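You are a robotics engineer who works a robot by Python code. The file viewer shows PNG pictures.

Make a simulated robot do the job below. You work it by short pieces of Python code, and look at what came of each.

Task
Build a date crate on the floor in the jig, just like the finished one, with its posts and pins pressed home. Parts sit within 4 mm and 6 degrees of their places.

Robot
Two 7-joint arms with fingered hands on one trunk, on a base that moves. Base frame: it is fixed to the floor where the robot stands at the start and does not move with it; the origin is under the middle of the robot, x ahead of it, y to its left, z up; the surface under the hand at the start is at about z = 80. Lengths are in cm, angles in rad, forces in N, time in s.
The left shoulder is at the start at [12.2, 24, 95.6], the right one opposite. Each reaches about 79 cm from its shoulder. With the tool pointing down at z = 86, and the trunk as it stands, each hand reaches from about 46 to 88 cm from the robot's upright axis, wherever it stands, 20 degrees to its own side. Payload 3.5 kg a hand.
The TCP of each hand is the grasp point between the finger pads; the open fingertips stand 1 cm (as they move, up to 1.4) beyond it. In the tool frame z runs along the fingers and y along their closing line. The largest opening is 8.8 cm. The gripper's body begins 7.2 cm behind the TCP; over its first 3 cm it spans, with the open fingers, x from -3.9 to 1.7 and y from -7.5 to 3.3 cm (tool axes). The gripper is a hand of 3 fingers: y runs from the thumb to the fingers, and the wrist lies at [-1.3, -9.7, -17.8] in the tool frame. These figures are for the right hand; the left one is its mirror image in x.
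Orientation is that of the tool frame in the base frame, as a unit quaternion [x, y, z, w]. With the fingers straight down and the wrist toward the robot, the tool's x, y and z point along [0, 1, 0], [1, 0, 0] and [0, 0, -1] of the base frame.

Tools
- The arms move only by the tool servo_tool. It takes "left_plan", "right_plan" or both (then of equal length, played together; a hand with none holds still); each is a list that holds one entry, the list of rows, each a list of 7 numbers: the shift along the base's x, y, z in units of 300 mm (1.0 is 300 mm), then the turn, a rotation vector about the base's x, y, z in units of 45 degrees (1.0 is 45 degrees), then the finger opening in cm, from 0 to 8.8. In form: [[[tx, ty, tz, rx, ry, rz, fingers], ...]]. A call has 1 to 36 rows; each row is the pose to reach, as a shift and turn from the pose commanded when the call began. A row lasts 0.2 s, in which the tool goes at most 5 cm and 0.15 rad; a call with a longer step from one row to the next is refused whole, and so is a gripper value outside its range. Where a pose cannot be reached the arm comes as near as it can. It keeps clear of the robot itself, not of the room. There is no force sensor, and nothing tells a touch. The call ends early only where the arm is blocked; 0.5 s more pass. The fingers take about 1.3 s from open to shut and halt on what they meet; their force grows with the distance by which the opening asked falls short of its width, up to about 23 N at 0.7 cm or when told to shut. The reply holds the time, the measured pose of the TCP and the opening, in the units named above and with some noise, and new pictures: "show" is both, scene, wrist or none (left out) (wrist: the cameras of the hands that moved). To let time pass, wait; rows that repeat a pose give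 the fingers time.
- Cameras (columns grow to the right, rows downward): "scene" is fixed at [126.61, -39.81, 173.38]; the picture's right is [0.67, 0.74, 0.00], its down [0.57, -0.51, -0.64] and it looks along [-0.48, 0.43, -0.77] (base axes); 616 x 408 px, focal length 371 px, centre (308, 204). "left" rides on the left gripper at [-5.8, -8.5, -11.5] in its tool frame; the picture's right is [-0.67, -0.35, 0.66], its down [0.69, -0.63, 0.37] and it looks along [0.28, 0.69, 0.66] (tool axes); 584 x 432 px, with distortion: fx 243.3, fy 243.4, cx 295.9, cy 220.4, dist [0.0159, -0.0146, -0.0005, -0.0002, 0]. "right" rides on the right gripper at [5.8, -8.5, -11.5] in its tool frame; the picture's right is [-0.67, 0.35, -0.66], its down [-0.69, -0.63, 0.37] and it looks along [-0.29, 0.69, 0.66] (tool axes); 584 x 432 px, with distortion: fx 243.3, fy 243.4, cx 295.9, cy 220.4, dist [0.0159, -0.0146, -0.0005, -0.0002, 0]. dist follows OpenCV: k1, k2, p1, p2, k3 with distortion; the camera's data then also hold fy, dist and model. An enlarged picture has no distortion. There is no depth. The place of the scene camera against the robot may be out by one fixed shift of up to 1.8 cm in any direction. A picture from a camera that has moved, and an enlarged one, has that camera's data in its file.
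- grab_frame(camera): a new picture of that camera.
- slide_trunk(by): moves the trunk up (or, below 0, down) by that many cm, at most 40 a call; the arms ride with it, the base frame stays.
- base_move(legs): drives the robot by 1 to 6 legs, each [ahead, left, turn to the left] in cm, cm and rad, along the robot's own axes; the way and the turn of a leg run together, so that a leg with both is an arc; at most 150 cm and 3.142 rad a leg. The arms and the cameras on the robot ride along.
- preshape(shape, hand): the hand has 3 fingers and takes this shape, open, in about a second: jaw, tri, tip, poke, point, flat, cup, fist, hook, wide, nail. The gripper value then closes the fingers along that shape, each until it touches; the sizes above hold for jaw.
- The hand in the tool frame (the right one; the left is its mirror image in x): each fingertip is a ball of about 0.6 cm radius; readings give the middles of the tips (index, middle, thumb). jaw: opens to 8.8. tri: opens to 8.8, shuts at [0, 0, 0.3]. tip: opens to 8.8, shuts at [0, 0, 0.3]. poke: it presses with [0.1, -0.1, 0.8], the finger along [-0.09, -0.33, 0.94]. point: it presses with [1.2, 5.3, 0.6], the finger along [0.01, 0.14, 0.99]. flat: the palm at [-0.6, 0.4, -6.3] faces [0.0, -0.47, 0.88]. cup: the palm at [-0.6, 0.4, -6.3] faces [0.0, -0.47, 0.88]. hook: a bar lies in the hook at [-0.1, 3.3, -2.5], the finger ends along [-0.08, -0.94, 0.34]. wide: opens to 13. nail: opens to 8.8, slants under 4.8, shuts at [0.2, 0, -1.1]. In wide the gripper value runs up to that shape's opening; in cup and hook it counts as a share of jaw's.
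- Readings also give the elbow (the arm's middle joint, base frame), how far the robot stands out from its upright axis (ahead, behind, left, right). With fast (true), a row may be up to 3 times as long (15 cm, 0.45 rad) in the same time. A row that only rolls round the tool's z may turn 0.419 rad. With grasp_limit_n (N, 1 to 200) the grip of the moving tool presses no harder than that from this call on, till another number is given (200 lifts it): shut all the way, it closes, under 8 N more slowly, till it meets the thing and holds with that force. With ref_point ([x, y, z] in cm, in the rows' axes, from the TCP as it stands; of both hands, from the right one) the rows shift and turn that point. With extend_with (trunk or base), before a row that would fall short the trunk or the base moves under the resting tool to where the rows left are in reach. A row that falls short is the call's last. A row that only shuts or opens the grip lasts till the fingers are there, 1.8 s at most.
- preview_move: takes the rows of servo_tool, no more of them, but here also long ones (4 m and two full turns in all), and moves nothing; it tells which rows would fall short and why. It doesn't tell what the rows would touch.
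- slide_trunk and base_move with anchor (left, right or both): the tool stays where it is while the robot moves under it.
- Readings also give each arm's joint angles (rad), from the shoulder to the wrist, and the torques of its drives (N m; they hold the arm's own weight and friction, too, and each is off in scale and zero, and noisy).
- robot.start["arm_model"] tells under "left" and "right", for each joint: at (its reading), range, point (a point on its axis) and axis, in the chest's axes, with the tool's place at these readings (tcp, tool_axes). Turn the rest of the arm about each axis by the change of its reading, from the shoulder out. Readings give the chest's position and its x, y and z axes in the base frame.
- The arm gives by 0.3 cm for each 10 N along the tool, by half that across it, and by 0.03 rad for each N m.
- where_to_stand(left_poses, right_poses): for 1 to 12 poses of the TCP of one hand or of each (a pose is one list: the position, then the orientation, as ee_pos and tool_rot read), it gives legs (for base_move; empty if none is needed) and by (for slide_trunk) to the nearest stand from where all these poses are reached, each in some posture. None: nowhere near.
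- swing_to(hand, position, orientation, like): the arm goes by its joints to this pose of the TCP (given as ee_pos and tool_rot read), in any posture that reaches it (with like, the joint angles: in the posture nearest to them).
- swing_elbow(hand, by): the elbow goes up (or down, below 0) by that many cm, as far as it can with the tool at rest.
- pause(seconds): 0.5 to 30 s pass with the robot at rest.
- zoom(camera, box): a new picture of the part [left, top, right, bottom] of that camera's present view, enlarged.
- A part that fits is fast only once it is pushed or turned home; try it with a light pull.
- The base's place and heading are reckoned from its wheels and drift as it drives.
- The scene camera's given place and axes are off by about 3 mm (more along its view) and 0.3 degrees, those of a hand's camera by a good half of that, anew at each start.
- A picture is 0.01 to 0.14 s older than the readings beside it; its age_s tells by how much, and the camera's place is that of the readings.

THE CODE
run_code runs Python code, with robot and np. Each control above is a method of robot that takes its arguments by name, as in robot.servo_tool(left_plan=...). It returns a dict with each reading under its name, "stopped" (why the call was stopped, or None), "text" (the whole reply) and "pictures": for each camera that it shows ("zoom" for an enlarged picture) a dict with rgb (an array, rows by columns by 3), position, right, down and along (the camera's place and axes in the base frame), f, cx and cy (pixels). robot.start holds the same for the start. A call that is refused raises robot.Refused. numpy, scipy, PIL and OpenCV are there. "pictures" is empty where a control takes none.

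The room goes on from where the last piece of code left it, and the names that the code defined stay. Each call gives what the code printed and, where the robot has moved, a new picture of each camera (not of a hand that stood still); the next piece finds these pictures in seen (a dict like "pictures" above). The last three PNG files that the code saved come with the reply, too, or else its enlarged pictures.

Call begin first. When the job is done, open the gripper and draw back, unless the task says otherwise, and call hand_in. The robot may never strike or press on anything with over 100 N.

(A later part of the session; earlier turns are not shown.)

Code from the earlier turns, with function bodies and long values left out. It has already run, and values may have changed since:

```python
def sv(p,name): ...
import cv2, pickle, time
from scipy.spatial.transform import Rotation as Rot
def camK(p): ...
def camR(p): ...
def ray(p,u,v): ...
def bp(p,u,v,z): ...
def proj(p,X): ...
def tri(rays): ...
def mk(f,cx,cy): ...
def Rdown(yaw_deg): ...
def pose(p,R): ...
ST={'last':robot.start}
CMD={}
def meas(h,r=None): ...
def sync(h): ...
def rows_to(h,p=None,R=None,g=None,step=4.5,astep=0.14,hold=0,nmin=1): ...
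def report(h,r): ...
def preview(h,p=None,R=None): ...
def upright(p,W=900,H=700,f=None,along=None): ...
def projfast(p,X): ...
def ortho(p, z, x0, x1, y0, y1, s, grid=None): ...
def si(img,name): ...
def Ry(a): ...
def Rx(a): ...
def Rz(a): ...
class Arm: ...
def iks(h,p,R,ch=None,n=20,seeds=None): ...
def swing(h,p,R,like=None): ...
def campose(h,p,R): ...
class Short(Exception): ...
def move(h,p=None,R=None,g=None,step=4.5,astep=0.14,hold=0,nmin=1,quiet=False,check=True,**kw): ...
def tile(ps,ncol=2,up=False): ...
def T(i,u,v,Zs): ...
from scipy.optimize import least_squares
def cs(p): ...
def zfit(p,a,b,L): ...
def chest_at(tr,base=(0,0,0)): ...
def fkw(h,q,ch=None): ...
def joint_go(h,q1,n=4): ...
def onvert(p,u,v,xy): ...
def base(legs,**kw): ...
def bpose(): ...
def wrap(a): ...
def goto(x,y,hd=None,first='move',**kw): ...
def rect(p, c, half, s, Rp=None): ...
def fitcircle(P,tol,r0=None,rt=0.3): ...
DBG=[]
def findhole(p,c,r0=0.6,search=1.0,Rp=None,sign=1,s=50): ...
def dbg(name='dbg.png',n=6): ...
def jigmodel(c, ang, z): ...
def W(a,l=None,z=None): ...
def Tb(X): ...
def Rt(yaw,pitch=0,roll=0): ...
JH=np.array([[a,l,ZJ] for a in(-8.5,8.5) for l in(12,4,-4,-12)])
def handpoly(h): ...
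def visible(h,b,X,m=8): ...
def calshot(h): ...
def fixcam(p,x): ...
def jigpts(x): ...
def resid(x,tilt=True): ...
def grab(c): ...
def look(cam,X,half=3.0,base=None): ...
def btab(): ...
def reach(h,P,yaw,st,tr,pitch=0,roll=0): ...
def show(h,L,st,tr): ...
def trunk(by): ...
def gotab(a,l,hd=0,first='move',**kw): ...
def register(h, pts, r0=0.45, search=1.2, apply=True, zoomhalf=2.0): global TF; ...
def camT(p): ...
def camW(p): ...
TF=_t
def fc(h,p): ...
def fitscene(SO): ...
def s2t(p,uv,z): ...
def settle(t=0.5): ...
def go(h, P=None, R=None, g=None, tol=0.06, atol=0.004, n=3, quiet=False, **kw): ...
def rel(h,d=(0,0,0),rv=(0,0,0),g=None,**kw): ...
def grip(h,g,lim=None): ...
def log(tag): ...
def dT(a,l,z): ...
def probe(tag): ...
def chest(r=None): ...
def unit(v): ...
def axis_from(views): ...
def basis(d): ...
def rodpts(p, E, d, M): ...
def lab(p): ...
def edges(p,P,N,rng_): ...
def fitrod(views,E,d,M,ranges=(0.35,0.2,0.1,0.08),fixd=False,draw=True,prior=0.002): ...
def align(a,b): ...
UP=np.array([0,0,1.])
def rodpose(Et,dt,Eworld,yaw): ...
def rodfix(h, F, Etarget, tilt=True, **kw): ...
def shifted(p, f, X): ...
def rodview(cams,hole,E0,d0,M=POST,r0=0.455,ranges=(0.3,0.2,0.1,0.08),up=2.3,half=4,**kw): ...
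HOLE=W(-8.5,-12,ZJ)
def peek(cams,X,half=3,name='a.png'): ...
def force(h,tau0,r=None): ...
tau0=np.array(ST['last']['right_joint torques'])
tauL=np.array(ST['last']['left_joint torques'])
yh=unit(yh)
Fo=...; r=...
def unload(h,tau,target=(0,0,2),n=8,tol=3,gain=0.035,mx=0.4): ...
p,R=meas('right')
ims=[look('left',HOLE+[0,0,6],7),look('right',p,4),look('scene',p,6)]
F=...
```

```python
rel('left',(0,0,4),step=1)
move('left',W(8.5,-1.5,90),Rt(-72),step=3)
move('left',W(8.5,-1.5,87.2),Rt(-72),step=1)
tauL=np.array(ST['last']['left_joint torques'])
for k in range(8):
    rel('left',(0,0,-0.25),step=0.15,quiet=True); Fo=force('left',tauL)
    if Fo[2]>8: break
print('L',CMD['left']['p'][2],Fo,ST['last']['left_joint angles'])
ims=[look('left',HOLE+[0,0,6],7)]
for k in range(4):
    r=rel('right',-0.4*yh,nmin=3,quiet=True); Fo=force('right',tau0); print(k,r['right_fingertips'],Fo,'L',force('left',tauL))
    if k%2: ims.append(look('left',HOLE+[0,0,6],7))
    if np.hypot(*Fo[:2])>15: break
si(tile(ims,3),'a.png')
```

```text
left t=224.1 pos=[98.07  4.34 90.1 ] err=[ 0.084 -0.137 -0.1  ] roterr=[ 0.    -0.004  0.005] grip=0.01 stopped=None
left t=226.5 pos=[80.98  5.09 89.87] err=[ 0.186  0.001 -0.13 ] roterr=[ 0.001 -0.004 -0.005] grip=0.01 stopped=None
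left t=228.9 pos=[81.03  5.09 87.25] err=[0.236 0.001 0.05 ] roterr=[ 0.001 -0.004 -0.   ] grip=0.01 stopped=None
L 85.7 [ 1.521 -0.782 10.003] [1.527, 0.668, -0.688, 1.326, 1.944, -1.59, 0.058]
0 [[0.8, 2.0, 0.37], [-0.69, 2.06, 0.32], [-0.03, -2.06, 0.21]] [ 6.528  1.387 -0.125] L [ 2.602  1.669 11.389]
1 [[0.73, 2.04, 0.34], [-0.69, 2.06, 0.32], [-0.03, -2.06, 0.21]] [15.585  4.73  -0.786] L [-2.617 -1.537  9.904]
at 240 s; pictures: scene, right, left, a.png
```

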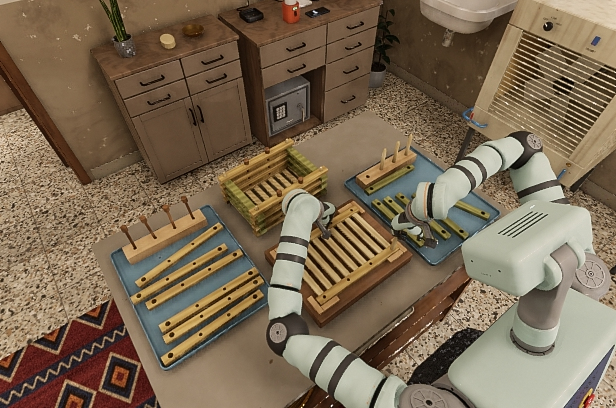

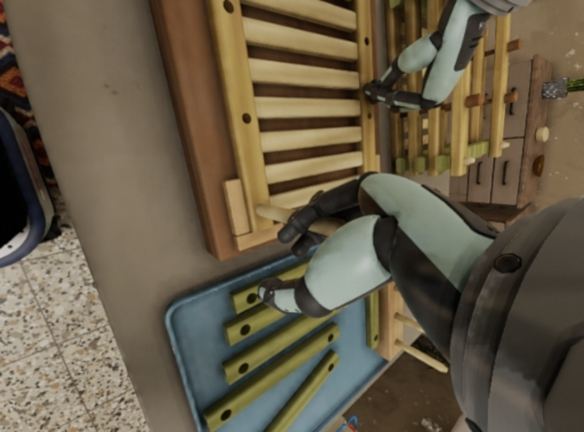

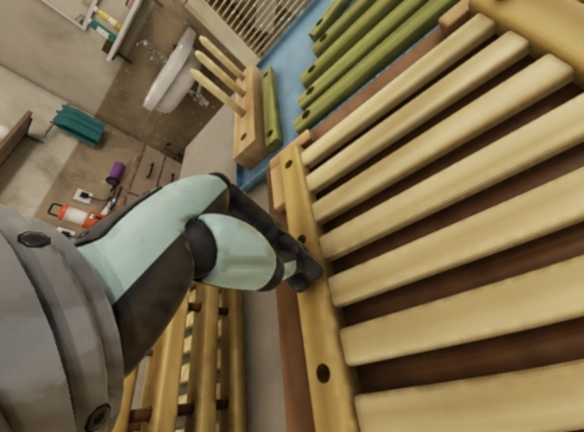

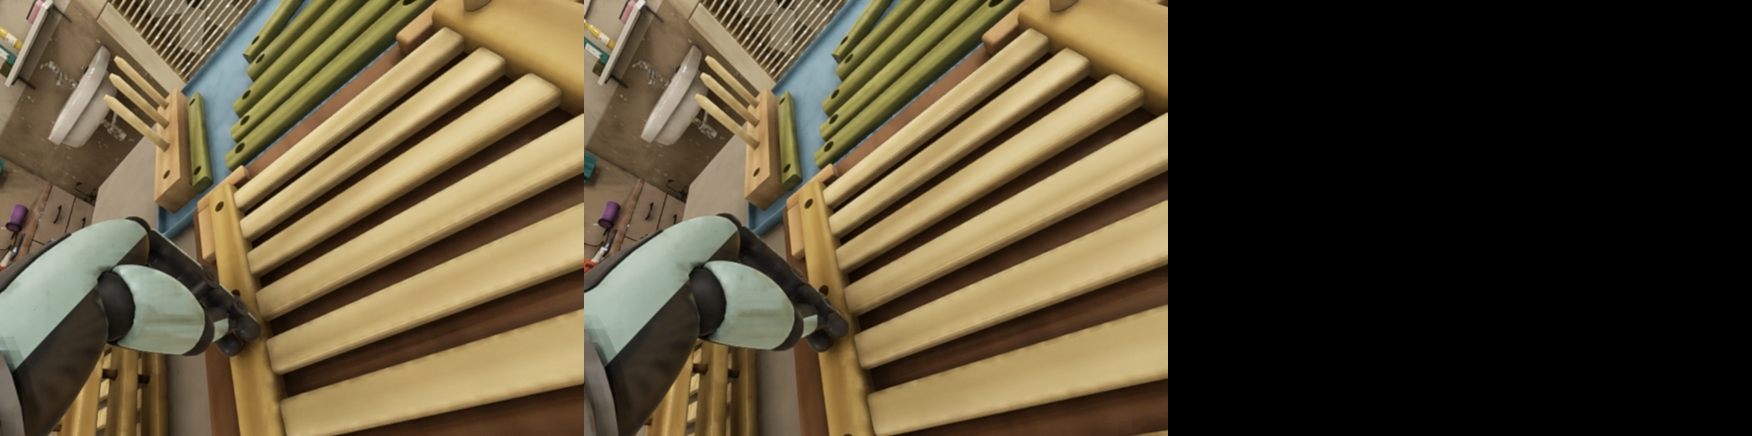

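```python
unload('right',tau0,gain=0.04,mx=0.6)
rel('left',(0,0,5),step=1)
move('left',W(-2,10,98),Rt(-45),step=3)
ST['last']=robot.preshape(shape='tip',hand='left'); CMD['left']['g']=8.8
PL=W(-8.5,-12,88.4); RL=Rt(-25,0,-70)
r=move('left',PL-RL.apply([0,0,14])+[0,0,3],Rt(-30,0,-40),g=4.0,step=3,astep=0.1); print(r['left_joint angles'],Tb(r['left_elbow']))
r=move('left',PL-RL.apply([0,0,10])+[0,0,1],RL,step=3,astep=0.1); print(r['left_joint angles'],Tb(r['left_elbow']),r['left_fingertips'])
V=peek(('left','right','scene'),HOLE+[0,0,4],8)
```

```text
F [15.585  4.73  -0.786]
  F [ 5.531  0.911 -0.203]
  F [3.357 2.007 3.069]
  F [-3.231 -2.892  4.656]
  F [-4.27  -2.57   2.344]
  F [ 0.099 -0.541  1.848]
left t=246.2 pos=[80.98  5.   90.6 ] err=[ 0.186 -0.089 -0.1  ] roterr=[-0.002 -0.002 -0.   ] grip=0.01 stopped=None
left t=248.5 pos=[90.79 -6.8  98.  ] err=[0.12  0.152 0.   ] roterr=[ 0.003 -0.003 -0.   ] grip=0.01 stopped=None
left t=252.7 pos=[92.24  2.95 96.07] err=[ 0.097 -0.111 -0.118] roterr=[0.001 0.001 0.003] grip=3.92 stopped=None
[1.386, 1.08, -0.574, 1.944, 2.035, -1.281, 1.185] [-19.622  39.206  96.42 ]
left t=254.4 pos=[94.04  6.34 92.74] err=[ 0.131 -0.039 -0.08 ] roterr=[ 0.004 -0.002  0.   ] grip=3.92 stopped=None
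[1.025, 0.913, -0.459, 2.002, 1.936, -0.878, 1.136] [-23.326  38.238  86.62 ] [[0.04, 2.69, 0.25], [0.65, -0.35, -3.9], [0.02, -2.67, 0.28]]
at 254 s; pictures: scene, right, left, a.png
```

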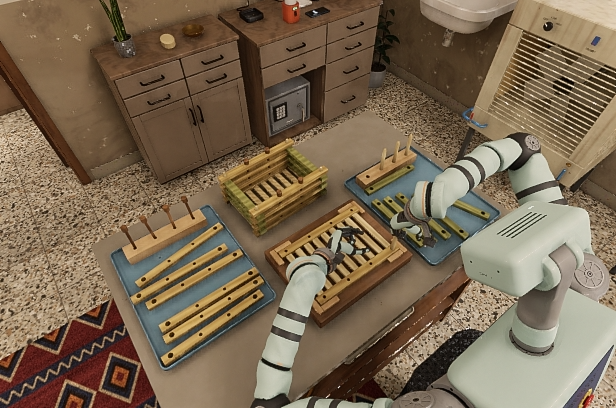

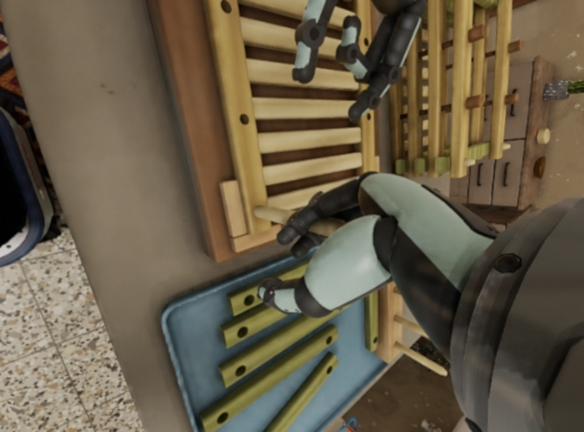

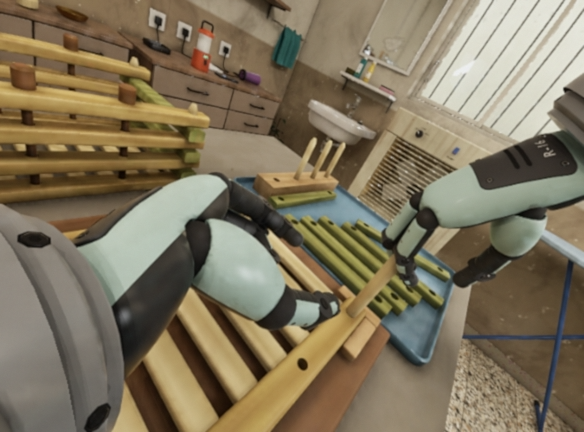

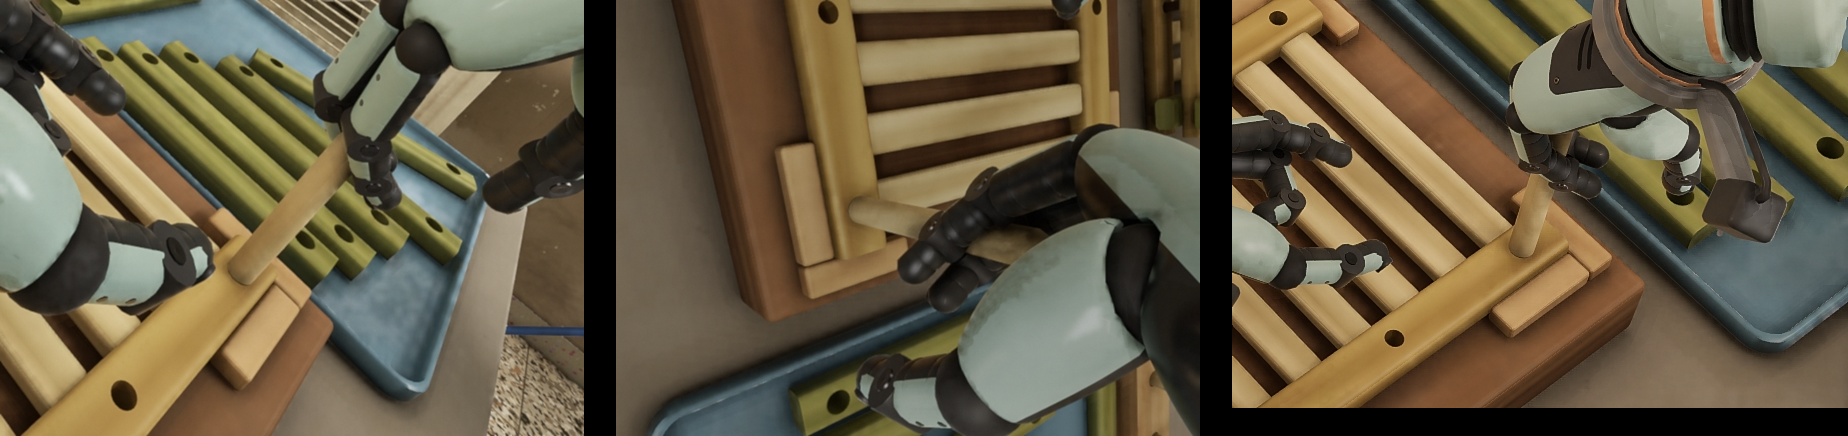

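```python
def elbow(h,by):
    r=robot.swing_elbow(hand=h,by=float(by)); ST['last']=r; print('elbow',Tb(r[h+'_elbow']),r[h+'_joint angles'],r['stopped'])
elbow('left',14)
r=move('left',PL-RL.apply([0,0,4.0]),RL,step=1.5); print(r['left_joint angles'],Tb(r['left_elbow']))
V=peek(('left','right','scene'),HOLE+[0,0,4],5)
```

```text
elbow [-22.186  41.844  99.22 ] [1.466, 1.258, -1.126, 2.025, 2.473, -0.34, 0.536] None
left t=257.7 pos=[96.75 11.4  89.67] err=[ 0.191  0.044 -0.098] roterr=[-0.    -0.001  0.   ] grip=3.92 stopped=None
[1.66, 1.155, -1.431, 2.084, 2.232, -0.04, 0.628] [-18.964  38.68  101.09 ]
at 258 s; pictures: scene, left, a.png
```

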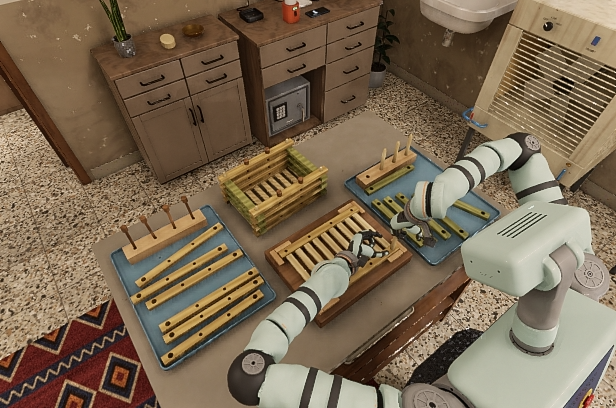

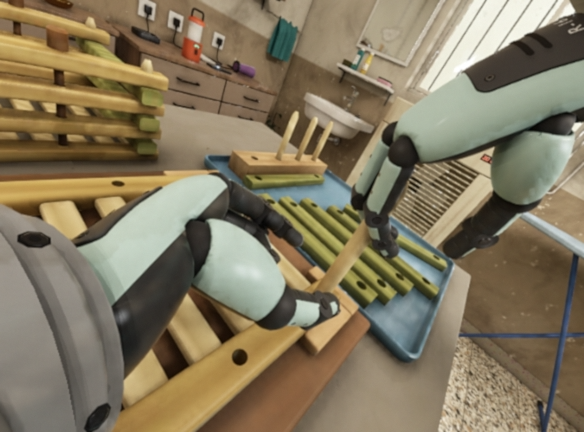

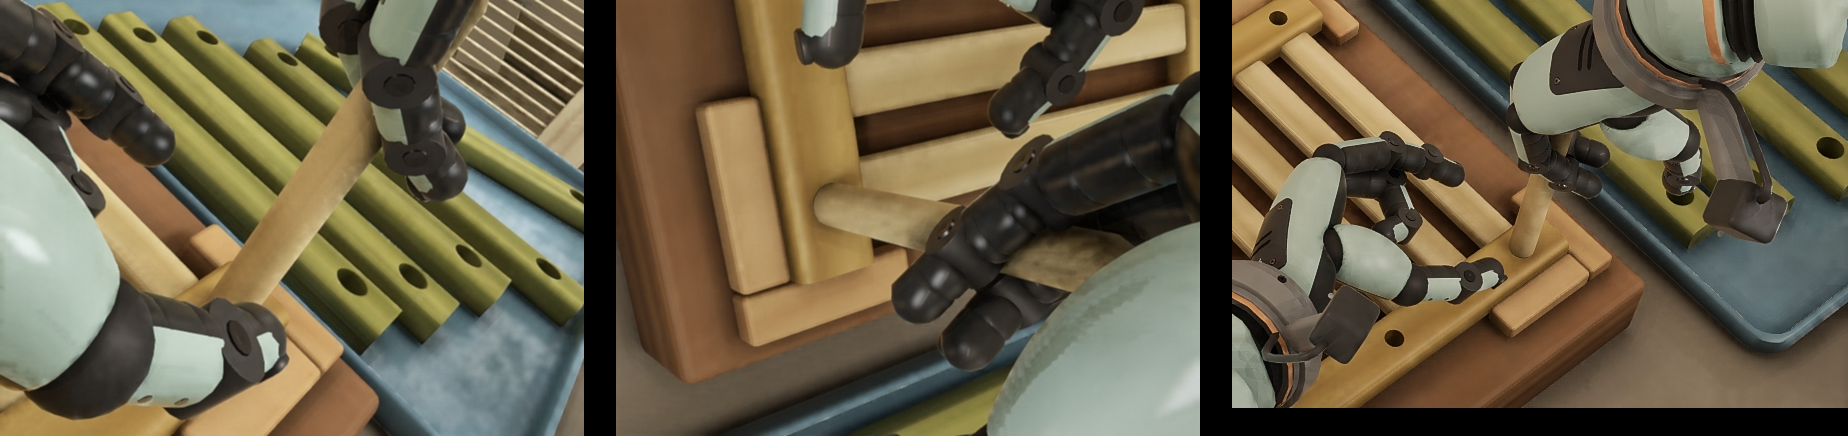

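```python
elbow('left',-5)
r=move('left',PL-RL.apply([0,0,0.2]),RL,step=0.8); print(r['left_joint angles'],Tb(r['left_elbow']))
grip('left',2.4)
V=peek(('left','right','scene'),HOLE+[0,0,3],3)
```

```text
elbow [-19.879  39.322  97.39 ] [1.459, 1.114, -1.189, 2.08, 1.635, -0.209, 1.239] None
left t=260.7 pos=[98.43 14.65 88.46] err=[ 0.192  0.143 -0.008] roterr=[-0.003 -0.001  0.004] grip=3.92 stopped=None
[1.368, 0.983, -1.101, 2.091, 1.243, -0.325, 1.613] [-18.857  36.863  93.41 ]
left grip 2.45 [[-0.04, 1.93, 0.25], [0.72, -0.34, -3.96], [0.03, -1.81, 0.14]]
at 262 s; pictures: scene, left, a.png
```

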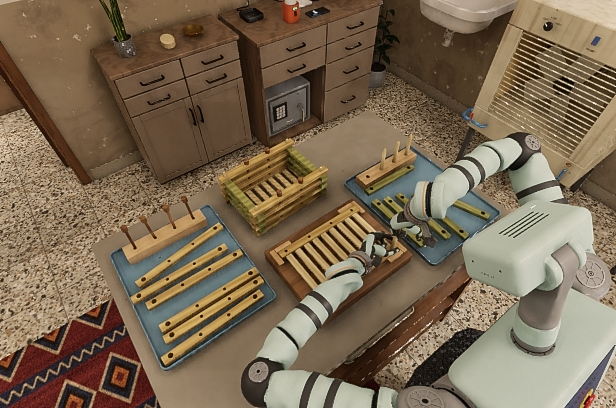

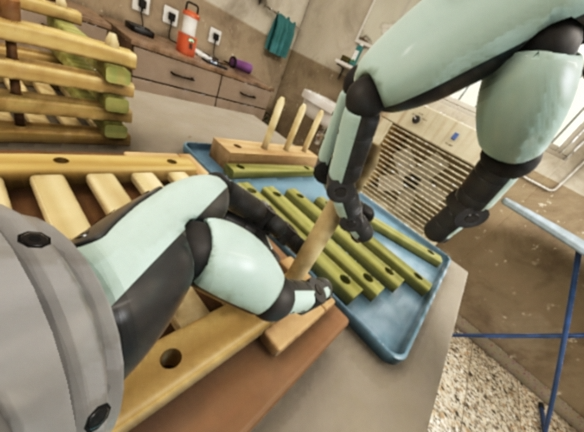

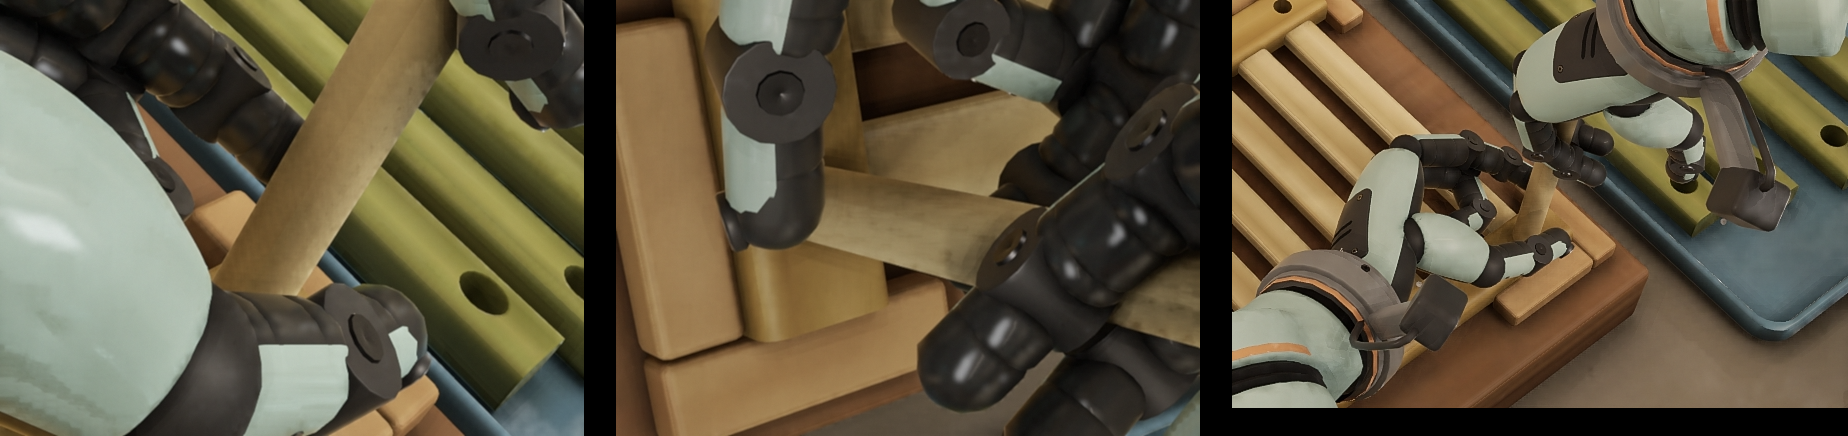

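```python
def over(p,balls=(),lines=(),pts=()):
    im=p['rgb'].copy()
    for X,r in balls:
        X=np.array(X); v=unit(X-p['position']); a,b=basis(v); th=np.linspace(0,2*np.pi,40)
        q=projfast(p,X+r*(np.cos(th)[:,None]*a+np.sin(th)[:,None]*b)); cv2.polylines(im,[(q*8).astype(np.int32)],True,(0,255,255),1,cv2.LINE_AA,3)
    for L in lines:
        q=projfast(p,np.array(L)); cv2.polylines(im,[(q*8).astype(np.int32)],False,(255,0,255),1,cv2.LINE_AA,3)
    for X in pts:
        q=projfast(p,np.array([X]))[0]; cv2.drawMarker(im,(int(round(q[0])),int(round(q[1]))),(255,0,0),cv2.MARKER_CROSS,9,1)
    return im
def tips(h):
    p,R=meas(h); return [(p+R.apply(t),0.6) for t in ST['last'][h+'_fingertips']]
si(tile([over(v,tips('left')+tips('right'),[[HOLE,HOLE+[0,0,10.6]]],[meas('left')[0]]) for v in V],3),'a.png')
p,R=meas('left'); print(R.inv().apply(W(-8.5,-12,88.46)-p))
```

```text
[-0.001  0.116 -0.026]
at 262 s; pictures: a.png
```

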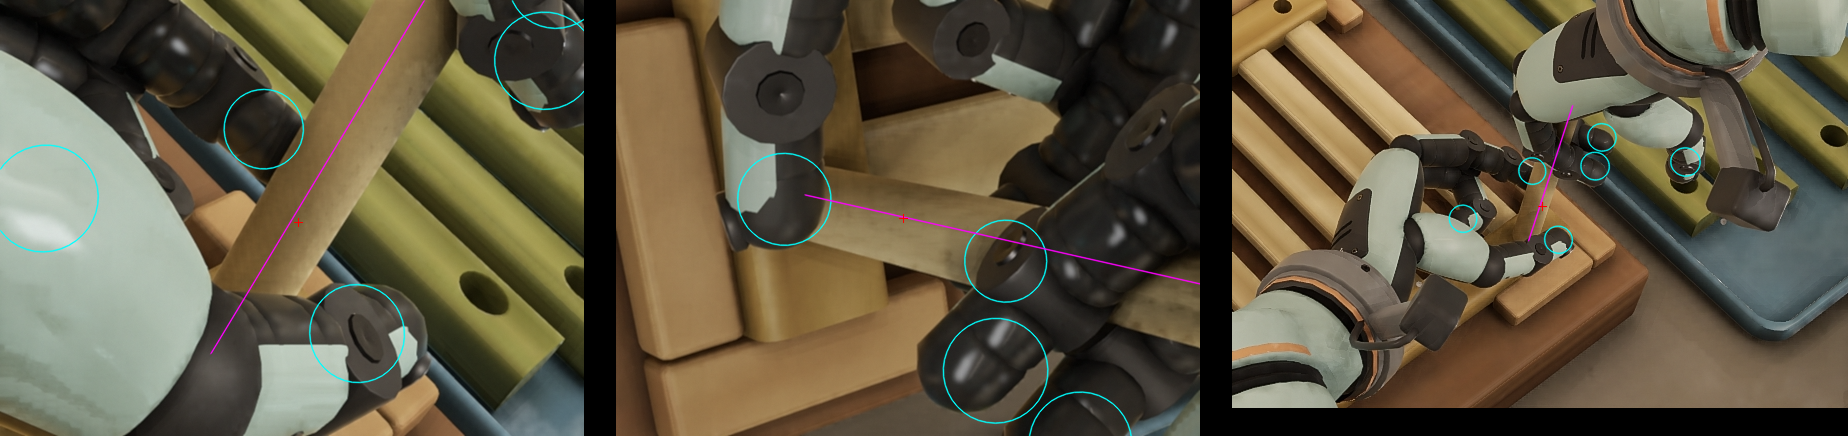

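```python
tauL=np.array(ST['last']['left_joint torques'])
grip('left',0,lim=6); grip('left',0,lim=18); print(force('left',tauL))
ims=[look('left',HOLE+[0,0,4],6)]
for k in range(4):
    r=rel('right',[0,0,0.4],nmin=3,quiet=True); Fo=force('right',tau0); print(k,CMD['right']['p'][2],r['right_ee_pos'][2],Fo,'L',force('left',tauL),r['left_ee_pos'][2],r['left_grip_width'])
    if k%2: ims.append(look('scene',HOLE+[0,0,4],6))
    if Fo[2]<-30: break
ims.append(look('left',HOLE+[0,0,4],6))
si(tile(ims,2),'a.png')
```

```text
left grip 0.79 [[0.0, 1.39, 0.38], [0.65, -0.18, -4.85], [0.03, -0.51, 0.21]]
left grip 0.81 [[0.04, 1.31, 0.29], [0.65, -0.18, -4.85], [-0.02, -0.37, 0.2]]
[-0.212 -0.96   0.427]
0 93.80105385239834 93.64 [-1.898  0.414 -3.038] L [-0.098 -0.617  3.156] 88.47 0.82
1 94.20105385239835 94.0 [-2.123  0.832 -8.858] L [ 0.472 -1.823  7.188] 88.62 0.85
2 94.60105385239835 94.17 [ -1.155   1.234 -12.112] L [ 0.181 -1.933  9.699] 88.68 0.86
3 95.00105385239836 94.64 [ 1.501  4.264 -8.679] L [-1.582 -6.374  6.282] 88.7 0.85
at 270 s; pictures: scene, right, left, a.png
```

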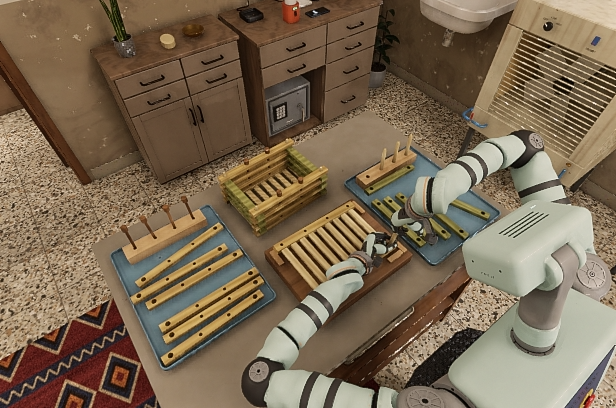

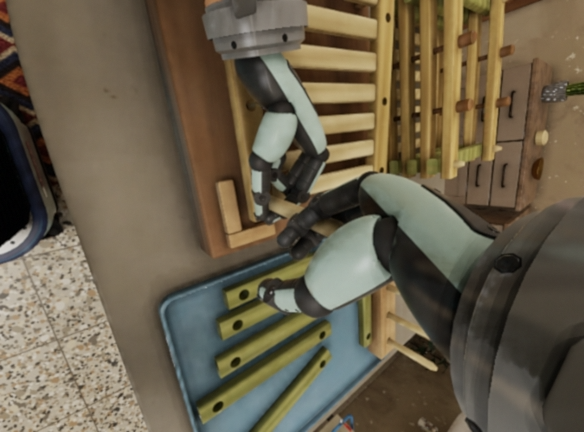

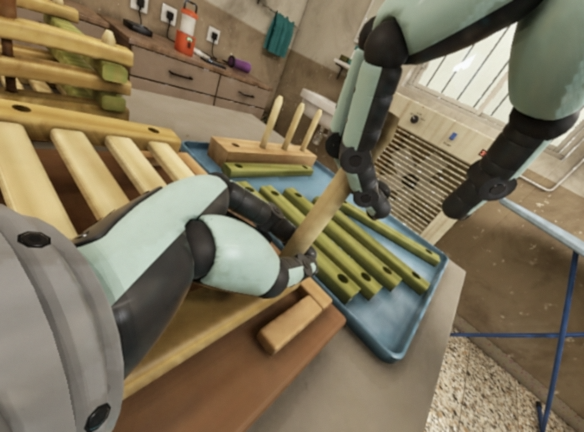

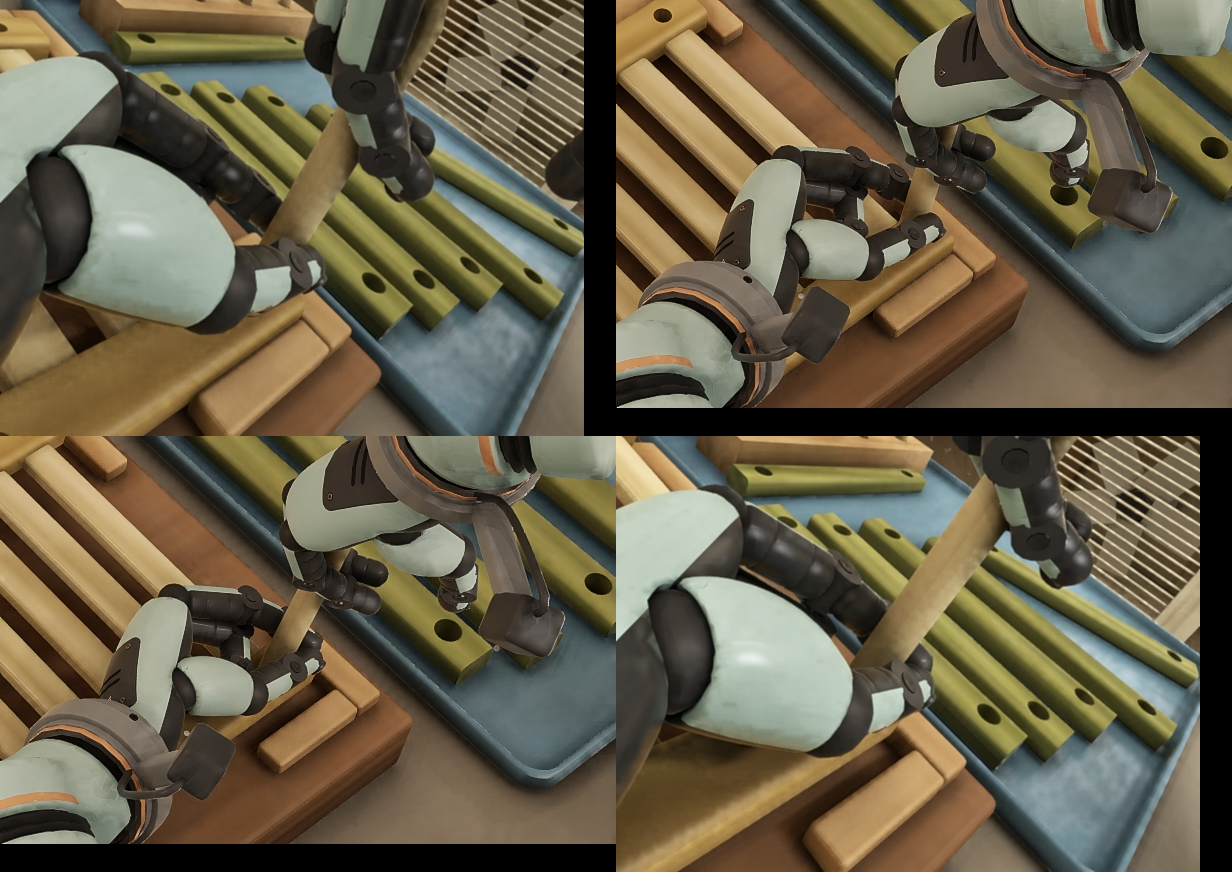

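```python
print(ST['last']['left_fingertips'],ST['last']['right_fingertips'])
V=[look('scene',W(0,0,86),15),look('right',W(0,3,86),14),look('left',W(5,-6,86),12)]
si(tile([over(v,pts=[W(X) for X in JH]) for v in V],3),'a.png')
```

```text
[[-0.01, 1.06, 0.22], [0.69, -0.19, -4.85], [-0.19, -0.42, 0.23]] [[0.77, 1.86, 0.35], [-0.67, 1.83, 0.33], [0.01, -2.09, 0.19]]
at 270 s; pictures: a.png
```

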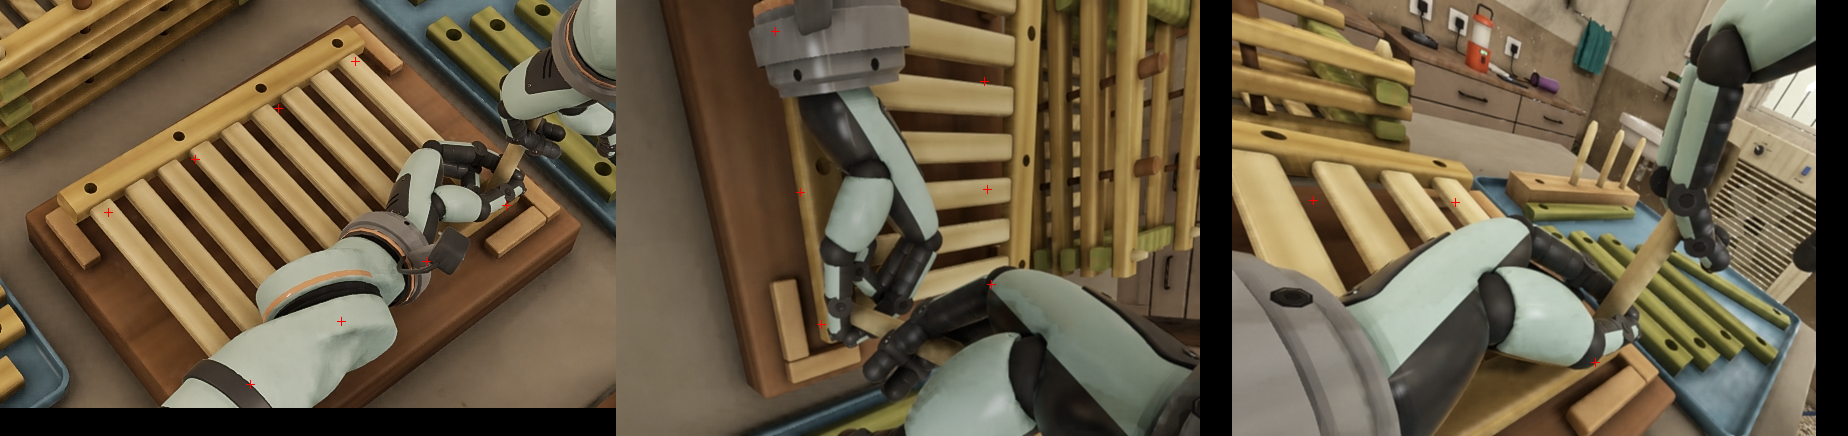

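```python
ims=[]
for k in range(4):
    r=rel('right',[0,0,-0.4],nmin=3,quiet=True); Fo=force('right',tau0); print(k,CMD['right']['p'][2],r['right_ee_pos'][2],Fo,'L',force('left',tauL),r['left_ee_pos'][2],r['left_grip_width'])
    if k>0: ims.append(over(look('scene',W(0,0,86),15),pts=[W(X) for X in JH]))
    if Fo[2]>12: break
si(tile(ims,3),'a.png')
```

```text
0 94.60105385239835 94.68 [0.343 4.159 1.326] L [-1.112 -3.763 -1.283] 88.18 0.74
1 94.20105385239835 94.31 [-0.172  3.09   6.372] L [-0.553 -5.865 -4.909] 88.1 0.73
2 93.80105385239834 93.96 [1.572 3.833 6.019] L [-0.922 -3.562 -5.387] 88.07 0.69
3 93.40105385239833 93.74 [1.622 4.771 8.005] L [-0.883 -4.142 -5.329] 88.09 0.69
at 274 s; pictures: scene, right, a.png
```

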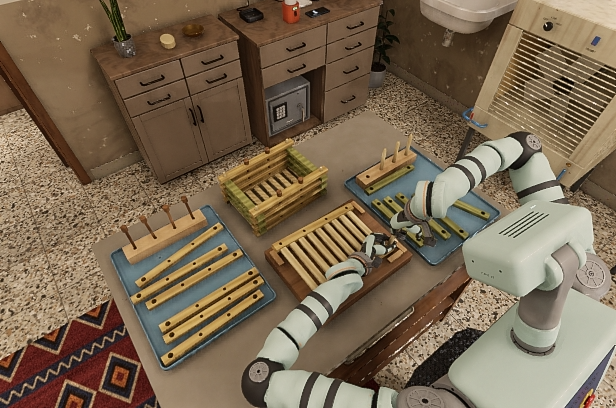

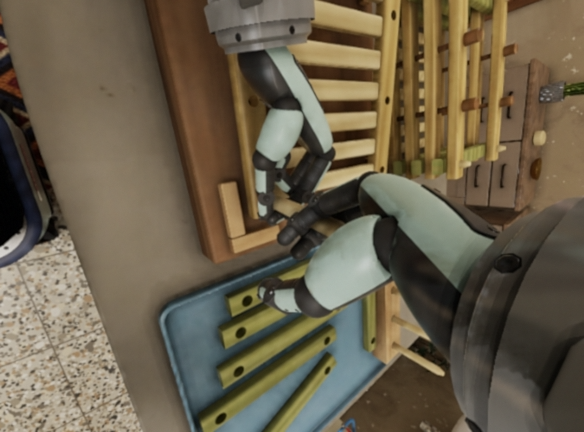

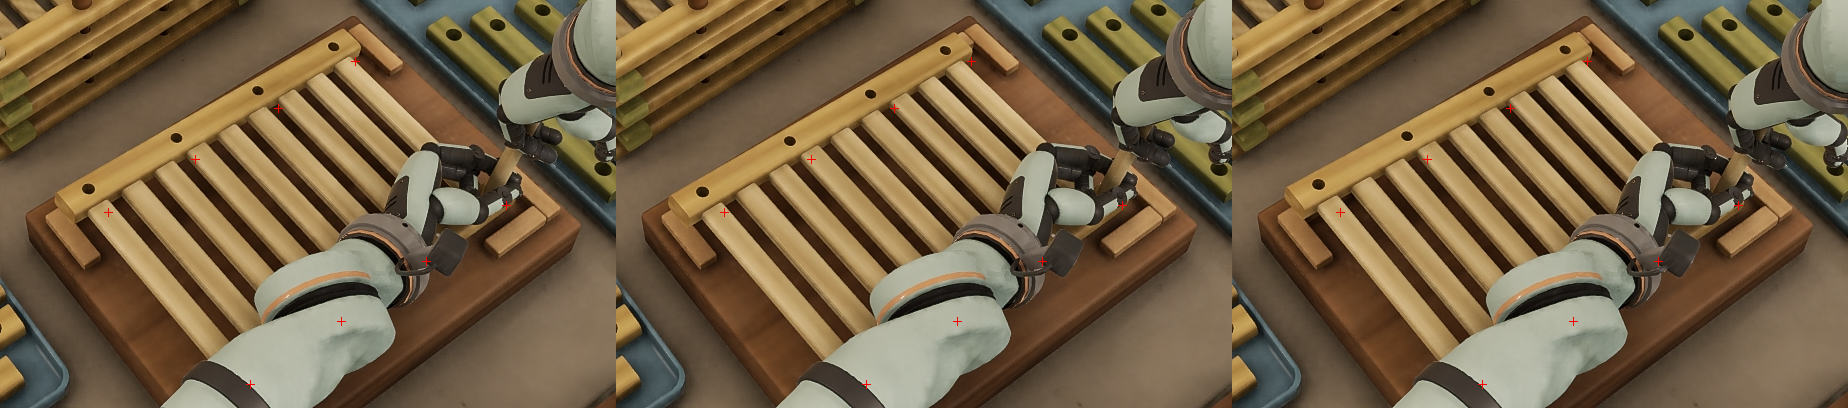

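```python
V=[look('scene',W(0,0,86),15),grab('right'),grab('left')]
si(tile([V[0],look('right',W(0,0,86),16),look('left',W(0,-4,86),14)],3),'a.png')
sv_=[(86,184),(175,135),(257,91),(333,49)]
fr=[]
for uv,X in zip(sv_,JH[4:]):
    G=bp(V[0],*uv,88); f=findhole(look('scene',G,2),G,0.45,0.8); fr.append(f['ray']); print(f['r'],f['q'])
def rs(x):
    P=[o+d*t for (o,d),t in zip(fr,x[:4])]
    return np.r_[[np.linalg.norm(P[i]-P[i+1])-8 for i in range(3)],np.concatenate([P[i]+P[i+2]-2*P[i+1] for i in range(2)])]
s=least_squares(rs,[np.linalg.norm(bp(V[0],*uv,88)-V[0]['position']) for uv in sv_]); 
for (o,d),t in zip(fr,s.x): print(Tb(o+d*t))
DBG.clear()
```

```text
0.47146689986472196 0.8222222222222222
0.4331216958405581 0.8
0.42560803136266756 0.7888888888888889
0.426339734162304 0.8333333333333334
[ 8.879 13.371 89.849]
[ 9.114  5.436 88.844]
[ 9.351 -2.494 87.838]
[  9.612 -10.43   86.851]
at 274 s; pictures: a.png
```

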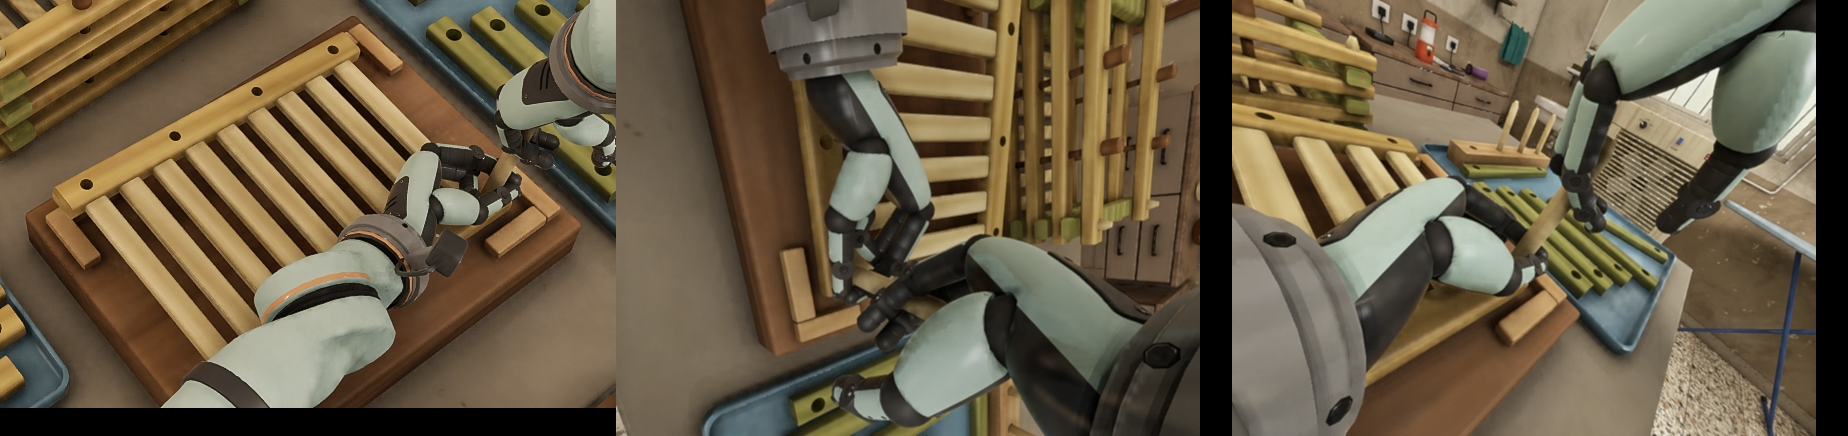

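```python
FR=np.array([Tb(o+d*t) for (o,d),t in zip(fr,s.x)])
def farrail():
    global FR
    b=grab('scene'); fr=[]; u=unit(W(FR[0])-W(FR[3])); n=unit(UP-(UP@u)*u); Rp=np.array([u,np.cross(n,u),n]).T
    for X in FR:
        G=W(X); f=findhole(look('scene',G,2,b),G,0.45,1.2,Rp=Rp); fr.append(f['ray'])
    def rs(x):
        P=[o+d*t for (o,d),t in zip(fr,x[:4])]
        return np.r_[[np.linalg.norm(P[i]-P[i+1])-8 for i in range(3)],np.concatenate([P[i]+P[i+2]-2*P[i+1] for i in range(2)])]
    s=least_squares(rs,[np.linalg.norm(W(X)-b['position']) for X in FR]); DBG.clear()
    FR=np.array([Tb(o+d*t) for (o,d),t in zip(fr,s.x)]); print('   far rail off: left end',FR[0]-JH[4],'right end',FR[3]-JH[7],round(s.cost,4))
farrail()
for k in range(3):
    r=rel('left',dT(-0.17,-0.27,0),nmin=3,quiet=True); print(k,'R',force('right',tau0),'L',force('left',tauL),r['left_grip_width'],r['left_fingertips']); farrail()
si(over(look('scene',W(0,0,86),15),pts=[W(X) for X in JH]),'a.png')
```

```text
far rail off: left end [0.272 1.44  4.642] right end [1.035 1.646 1.598] 0.0
0 R [1.683 3.051 6.587] L [ 0.702 -3.915 -2.786] 0.69 [[-0.31, 0.56, 0.12], [0.69, -0.19, -4.85], [0.28, 0.23, -0.01]]
   far rail off: left end [0.649 1.067 3.554] right end [0.969 1.184 1.213] 0.0
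1 R [-1.196  2.444  4.838] L [ 0.819 -1.247 -2.867] 0.68 [[-0.31, 0.56, 0.12], [0.69, -0.19, -4.85], [0.28, 0.23, -0.01]]
   far rail off: left end [-30.701  18.508  57.536] right end [-22.822  25.838  42.732] 0.9861
2 R [-1.984  2.41   4.734] L [ 0.478  2.002 -1.081] 0.68 [[-0.31, 0.56, 0.12], [0.69, -0.19, -4.85], [0.27, 0.25, -0.12]]
   far rail off: left end [-28.565  17.6    53.294] right end [-21.068  23.825  39.352] 0.5919
at 278 s; pictures: scene, left, a.png
```

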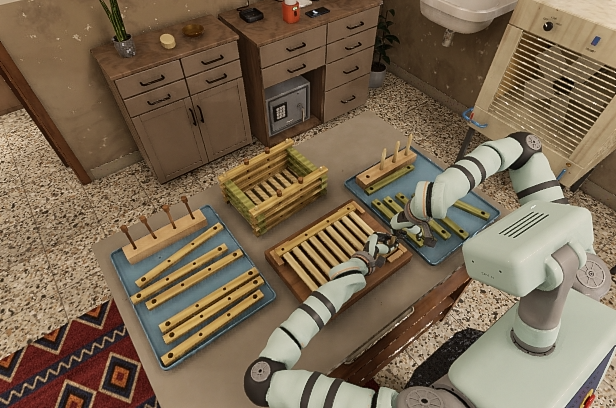

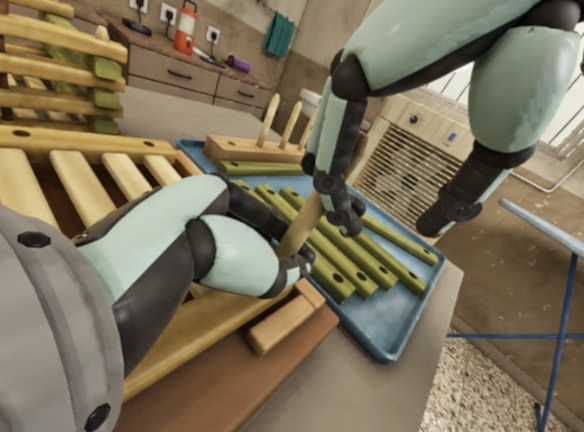

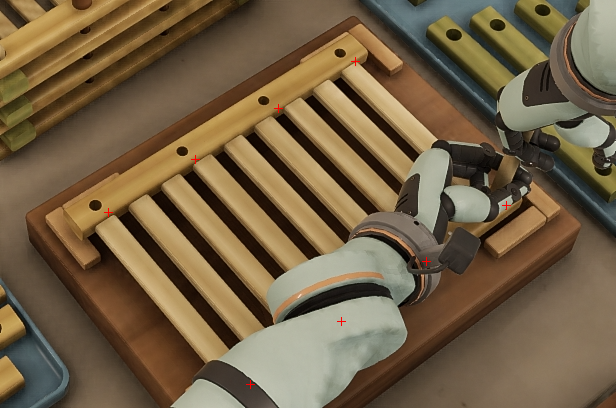

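```python
z=look('scene',W(0,0,86),15)
FR=np.array([Tb(bp(z,*uv,86.2)) for uv in[(95,204),(182,151),(263,100),(340,53)]]); farrail()
V=[look('left',W(-8.5,-11,85.5),5),look('right',W(-8.5,-11,85.5),5),look('scene',W(8.5,12,85.5),4),look('scene',W(8.5,-12,85.5),4),look('scene',W(-8.5,-12,85.5),4),look('right',W(8.5,0,85.5),10)]
si(tile([over(v,pts=[W(X) for X in JH]) for v in V],3),'a.png')
```

```text
far rail off: left end [-0.007  1.047  1.903] right end [0.779 1.076 1.034] 0.0
at 278 s; pictures: a.png
```

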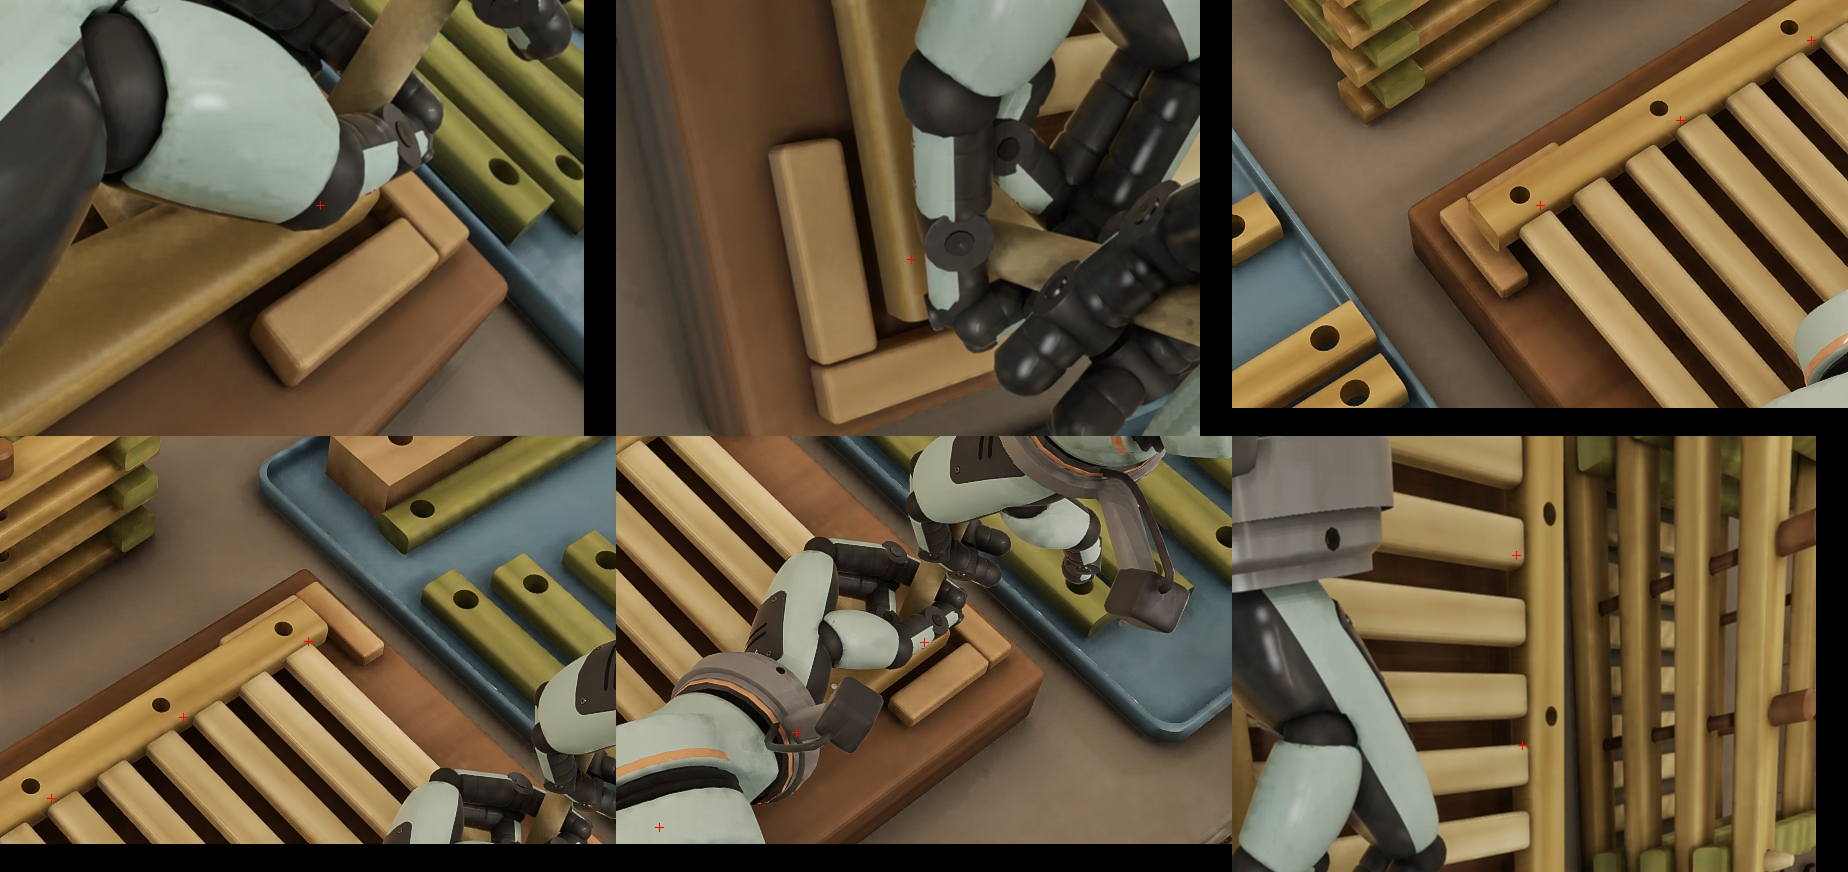

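```python
def move2(TL,TR,nmin=3,step=4.5,astep=0.14,**kw):
    rl,pl_,Rl,gl=rows_to('left',*TL,step=step,astep=astep,nmin=nmin); rr,pr_,Rr,gr=rows_to('right',*TR,step=step,astep=astep,nmin=len(rl))
    if len(rr)>len(rl): rl,pl_,Rl,gl=rows_to('left',*TL,step=step,astep=astep,nmin=len(rr))
    t=robot.preview_move(left_plan=[rl],right_plan=[rr])['text']
    if 'fall short' in t: raise Short(t)
    r=robot.servo_tool(left_plan=[rl],right_plan=[rr],**kw); ST['last']=r
    CMD['left']={'p':pl_,'R':Rl,'g':gl};CMD['right']={'p':pr_,'R':Rr,'g':gr}
    if r['stopped'] or 'short' in r['text']: print(r['text']); raise Short('stopped')
    return r
def rigid2(c,rv,t,**kw):
    Q=Rot.from_rotvec(rv); T=[(c+Q.apply(CMD[h]['p']-c)+t,Q*CMD[h]['R'],None) for h in('left','right')]
    return move2(T[0],T[1],**kw)
for k in range(2):
    r=rigid2(HOLE,[0,0,-np.radians(0.9)],dT(-0.22,-0.22,0)); print(k,'R',force('right',tau0),'L',force('left',tauL)); farrail()
V=[look('left',W(-8.5,-11,85.5),5),look('right',W(-8.5,-11,85.5),5),look('scene',W(0,0,86),15)]
si(tile([over(v,pts=[W(X) for X in JH]) for v in V],3),'a.png')
```

```text
0 R [-1.202  2.466  3.737] L [ 1.302 -0.531 -1.047]
   far rail off: left end [-0.006  0.79   1.881] right end [0.64  0.814 1.019] 0.0
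1 R [-0.616  3.317  5.396] L [0.577 1.003 0.485]
   far rail off: left end [-0.032  0.5    1.903] right end [0.453 0.521 1.036] 0.0
at 280 s; pictures: scene, right, left, a.png
```

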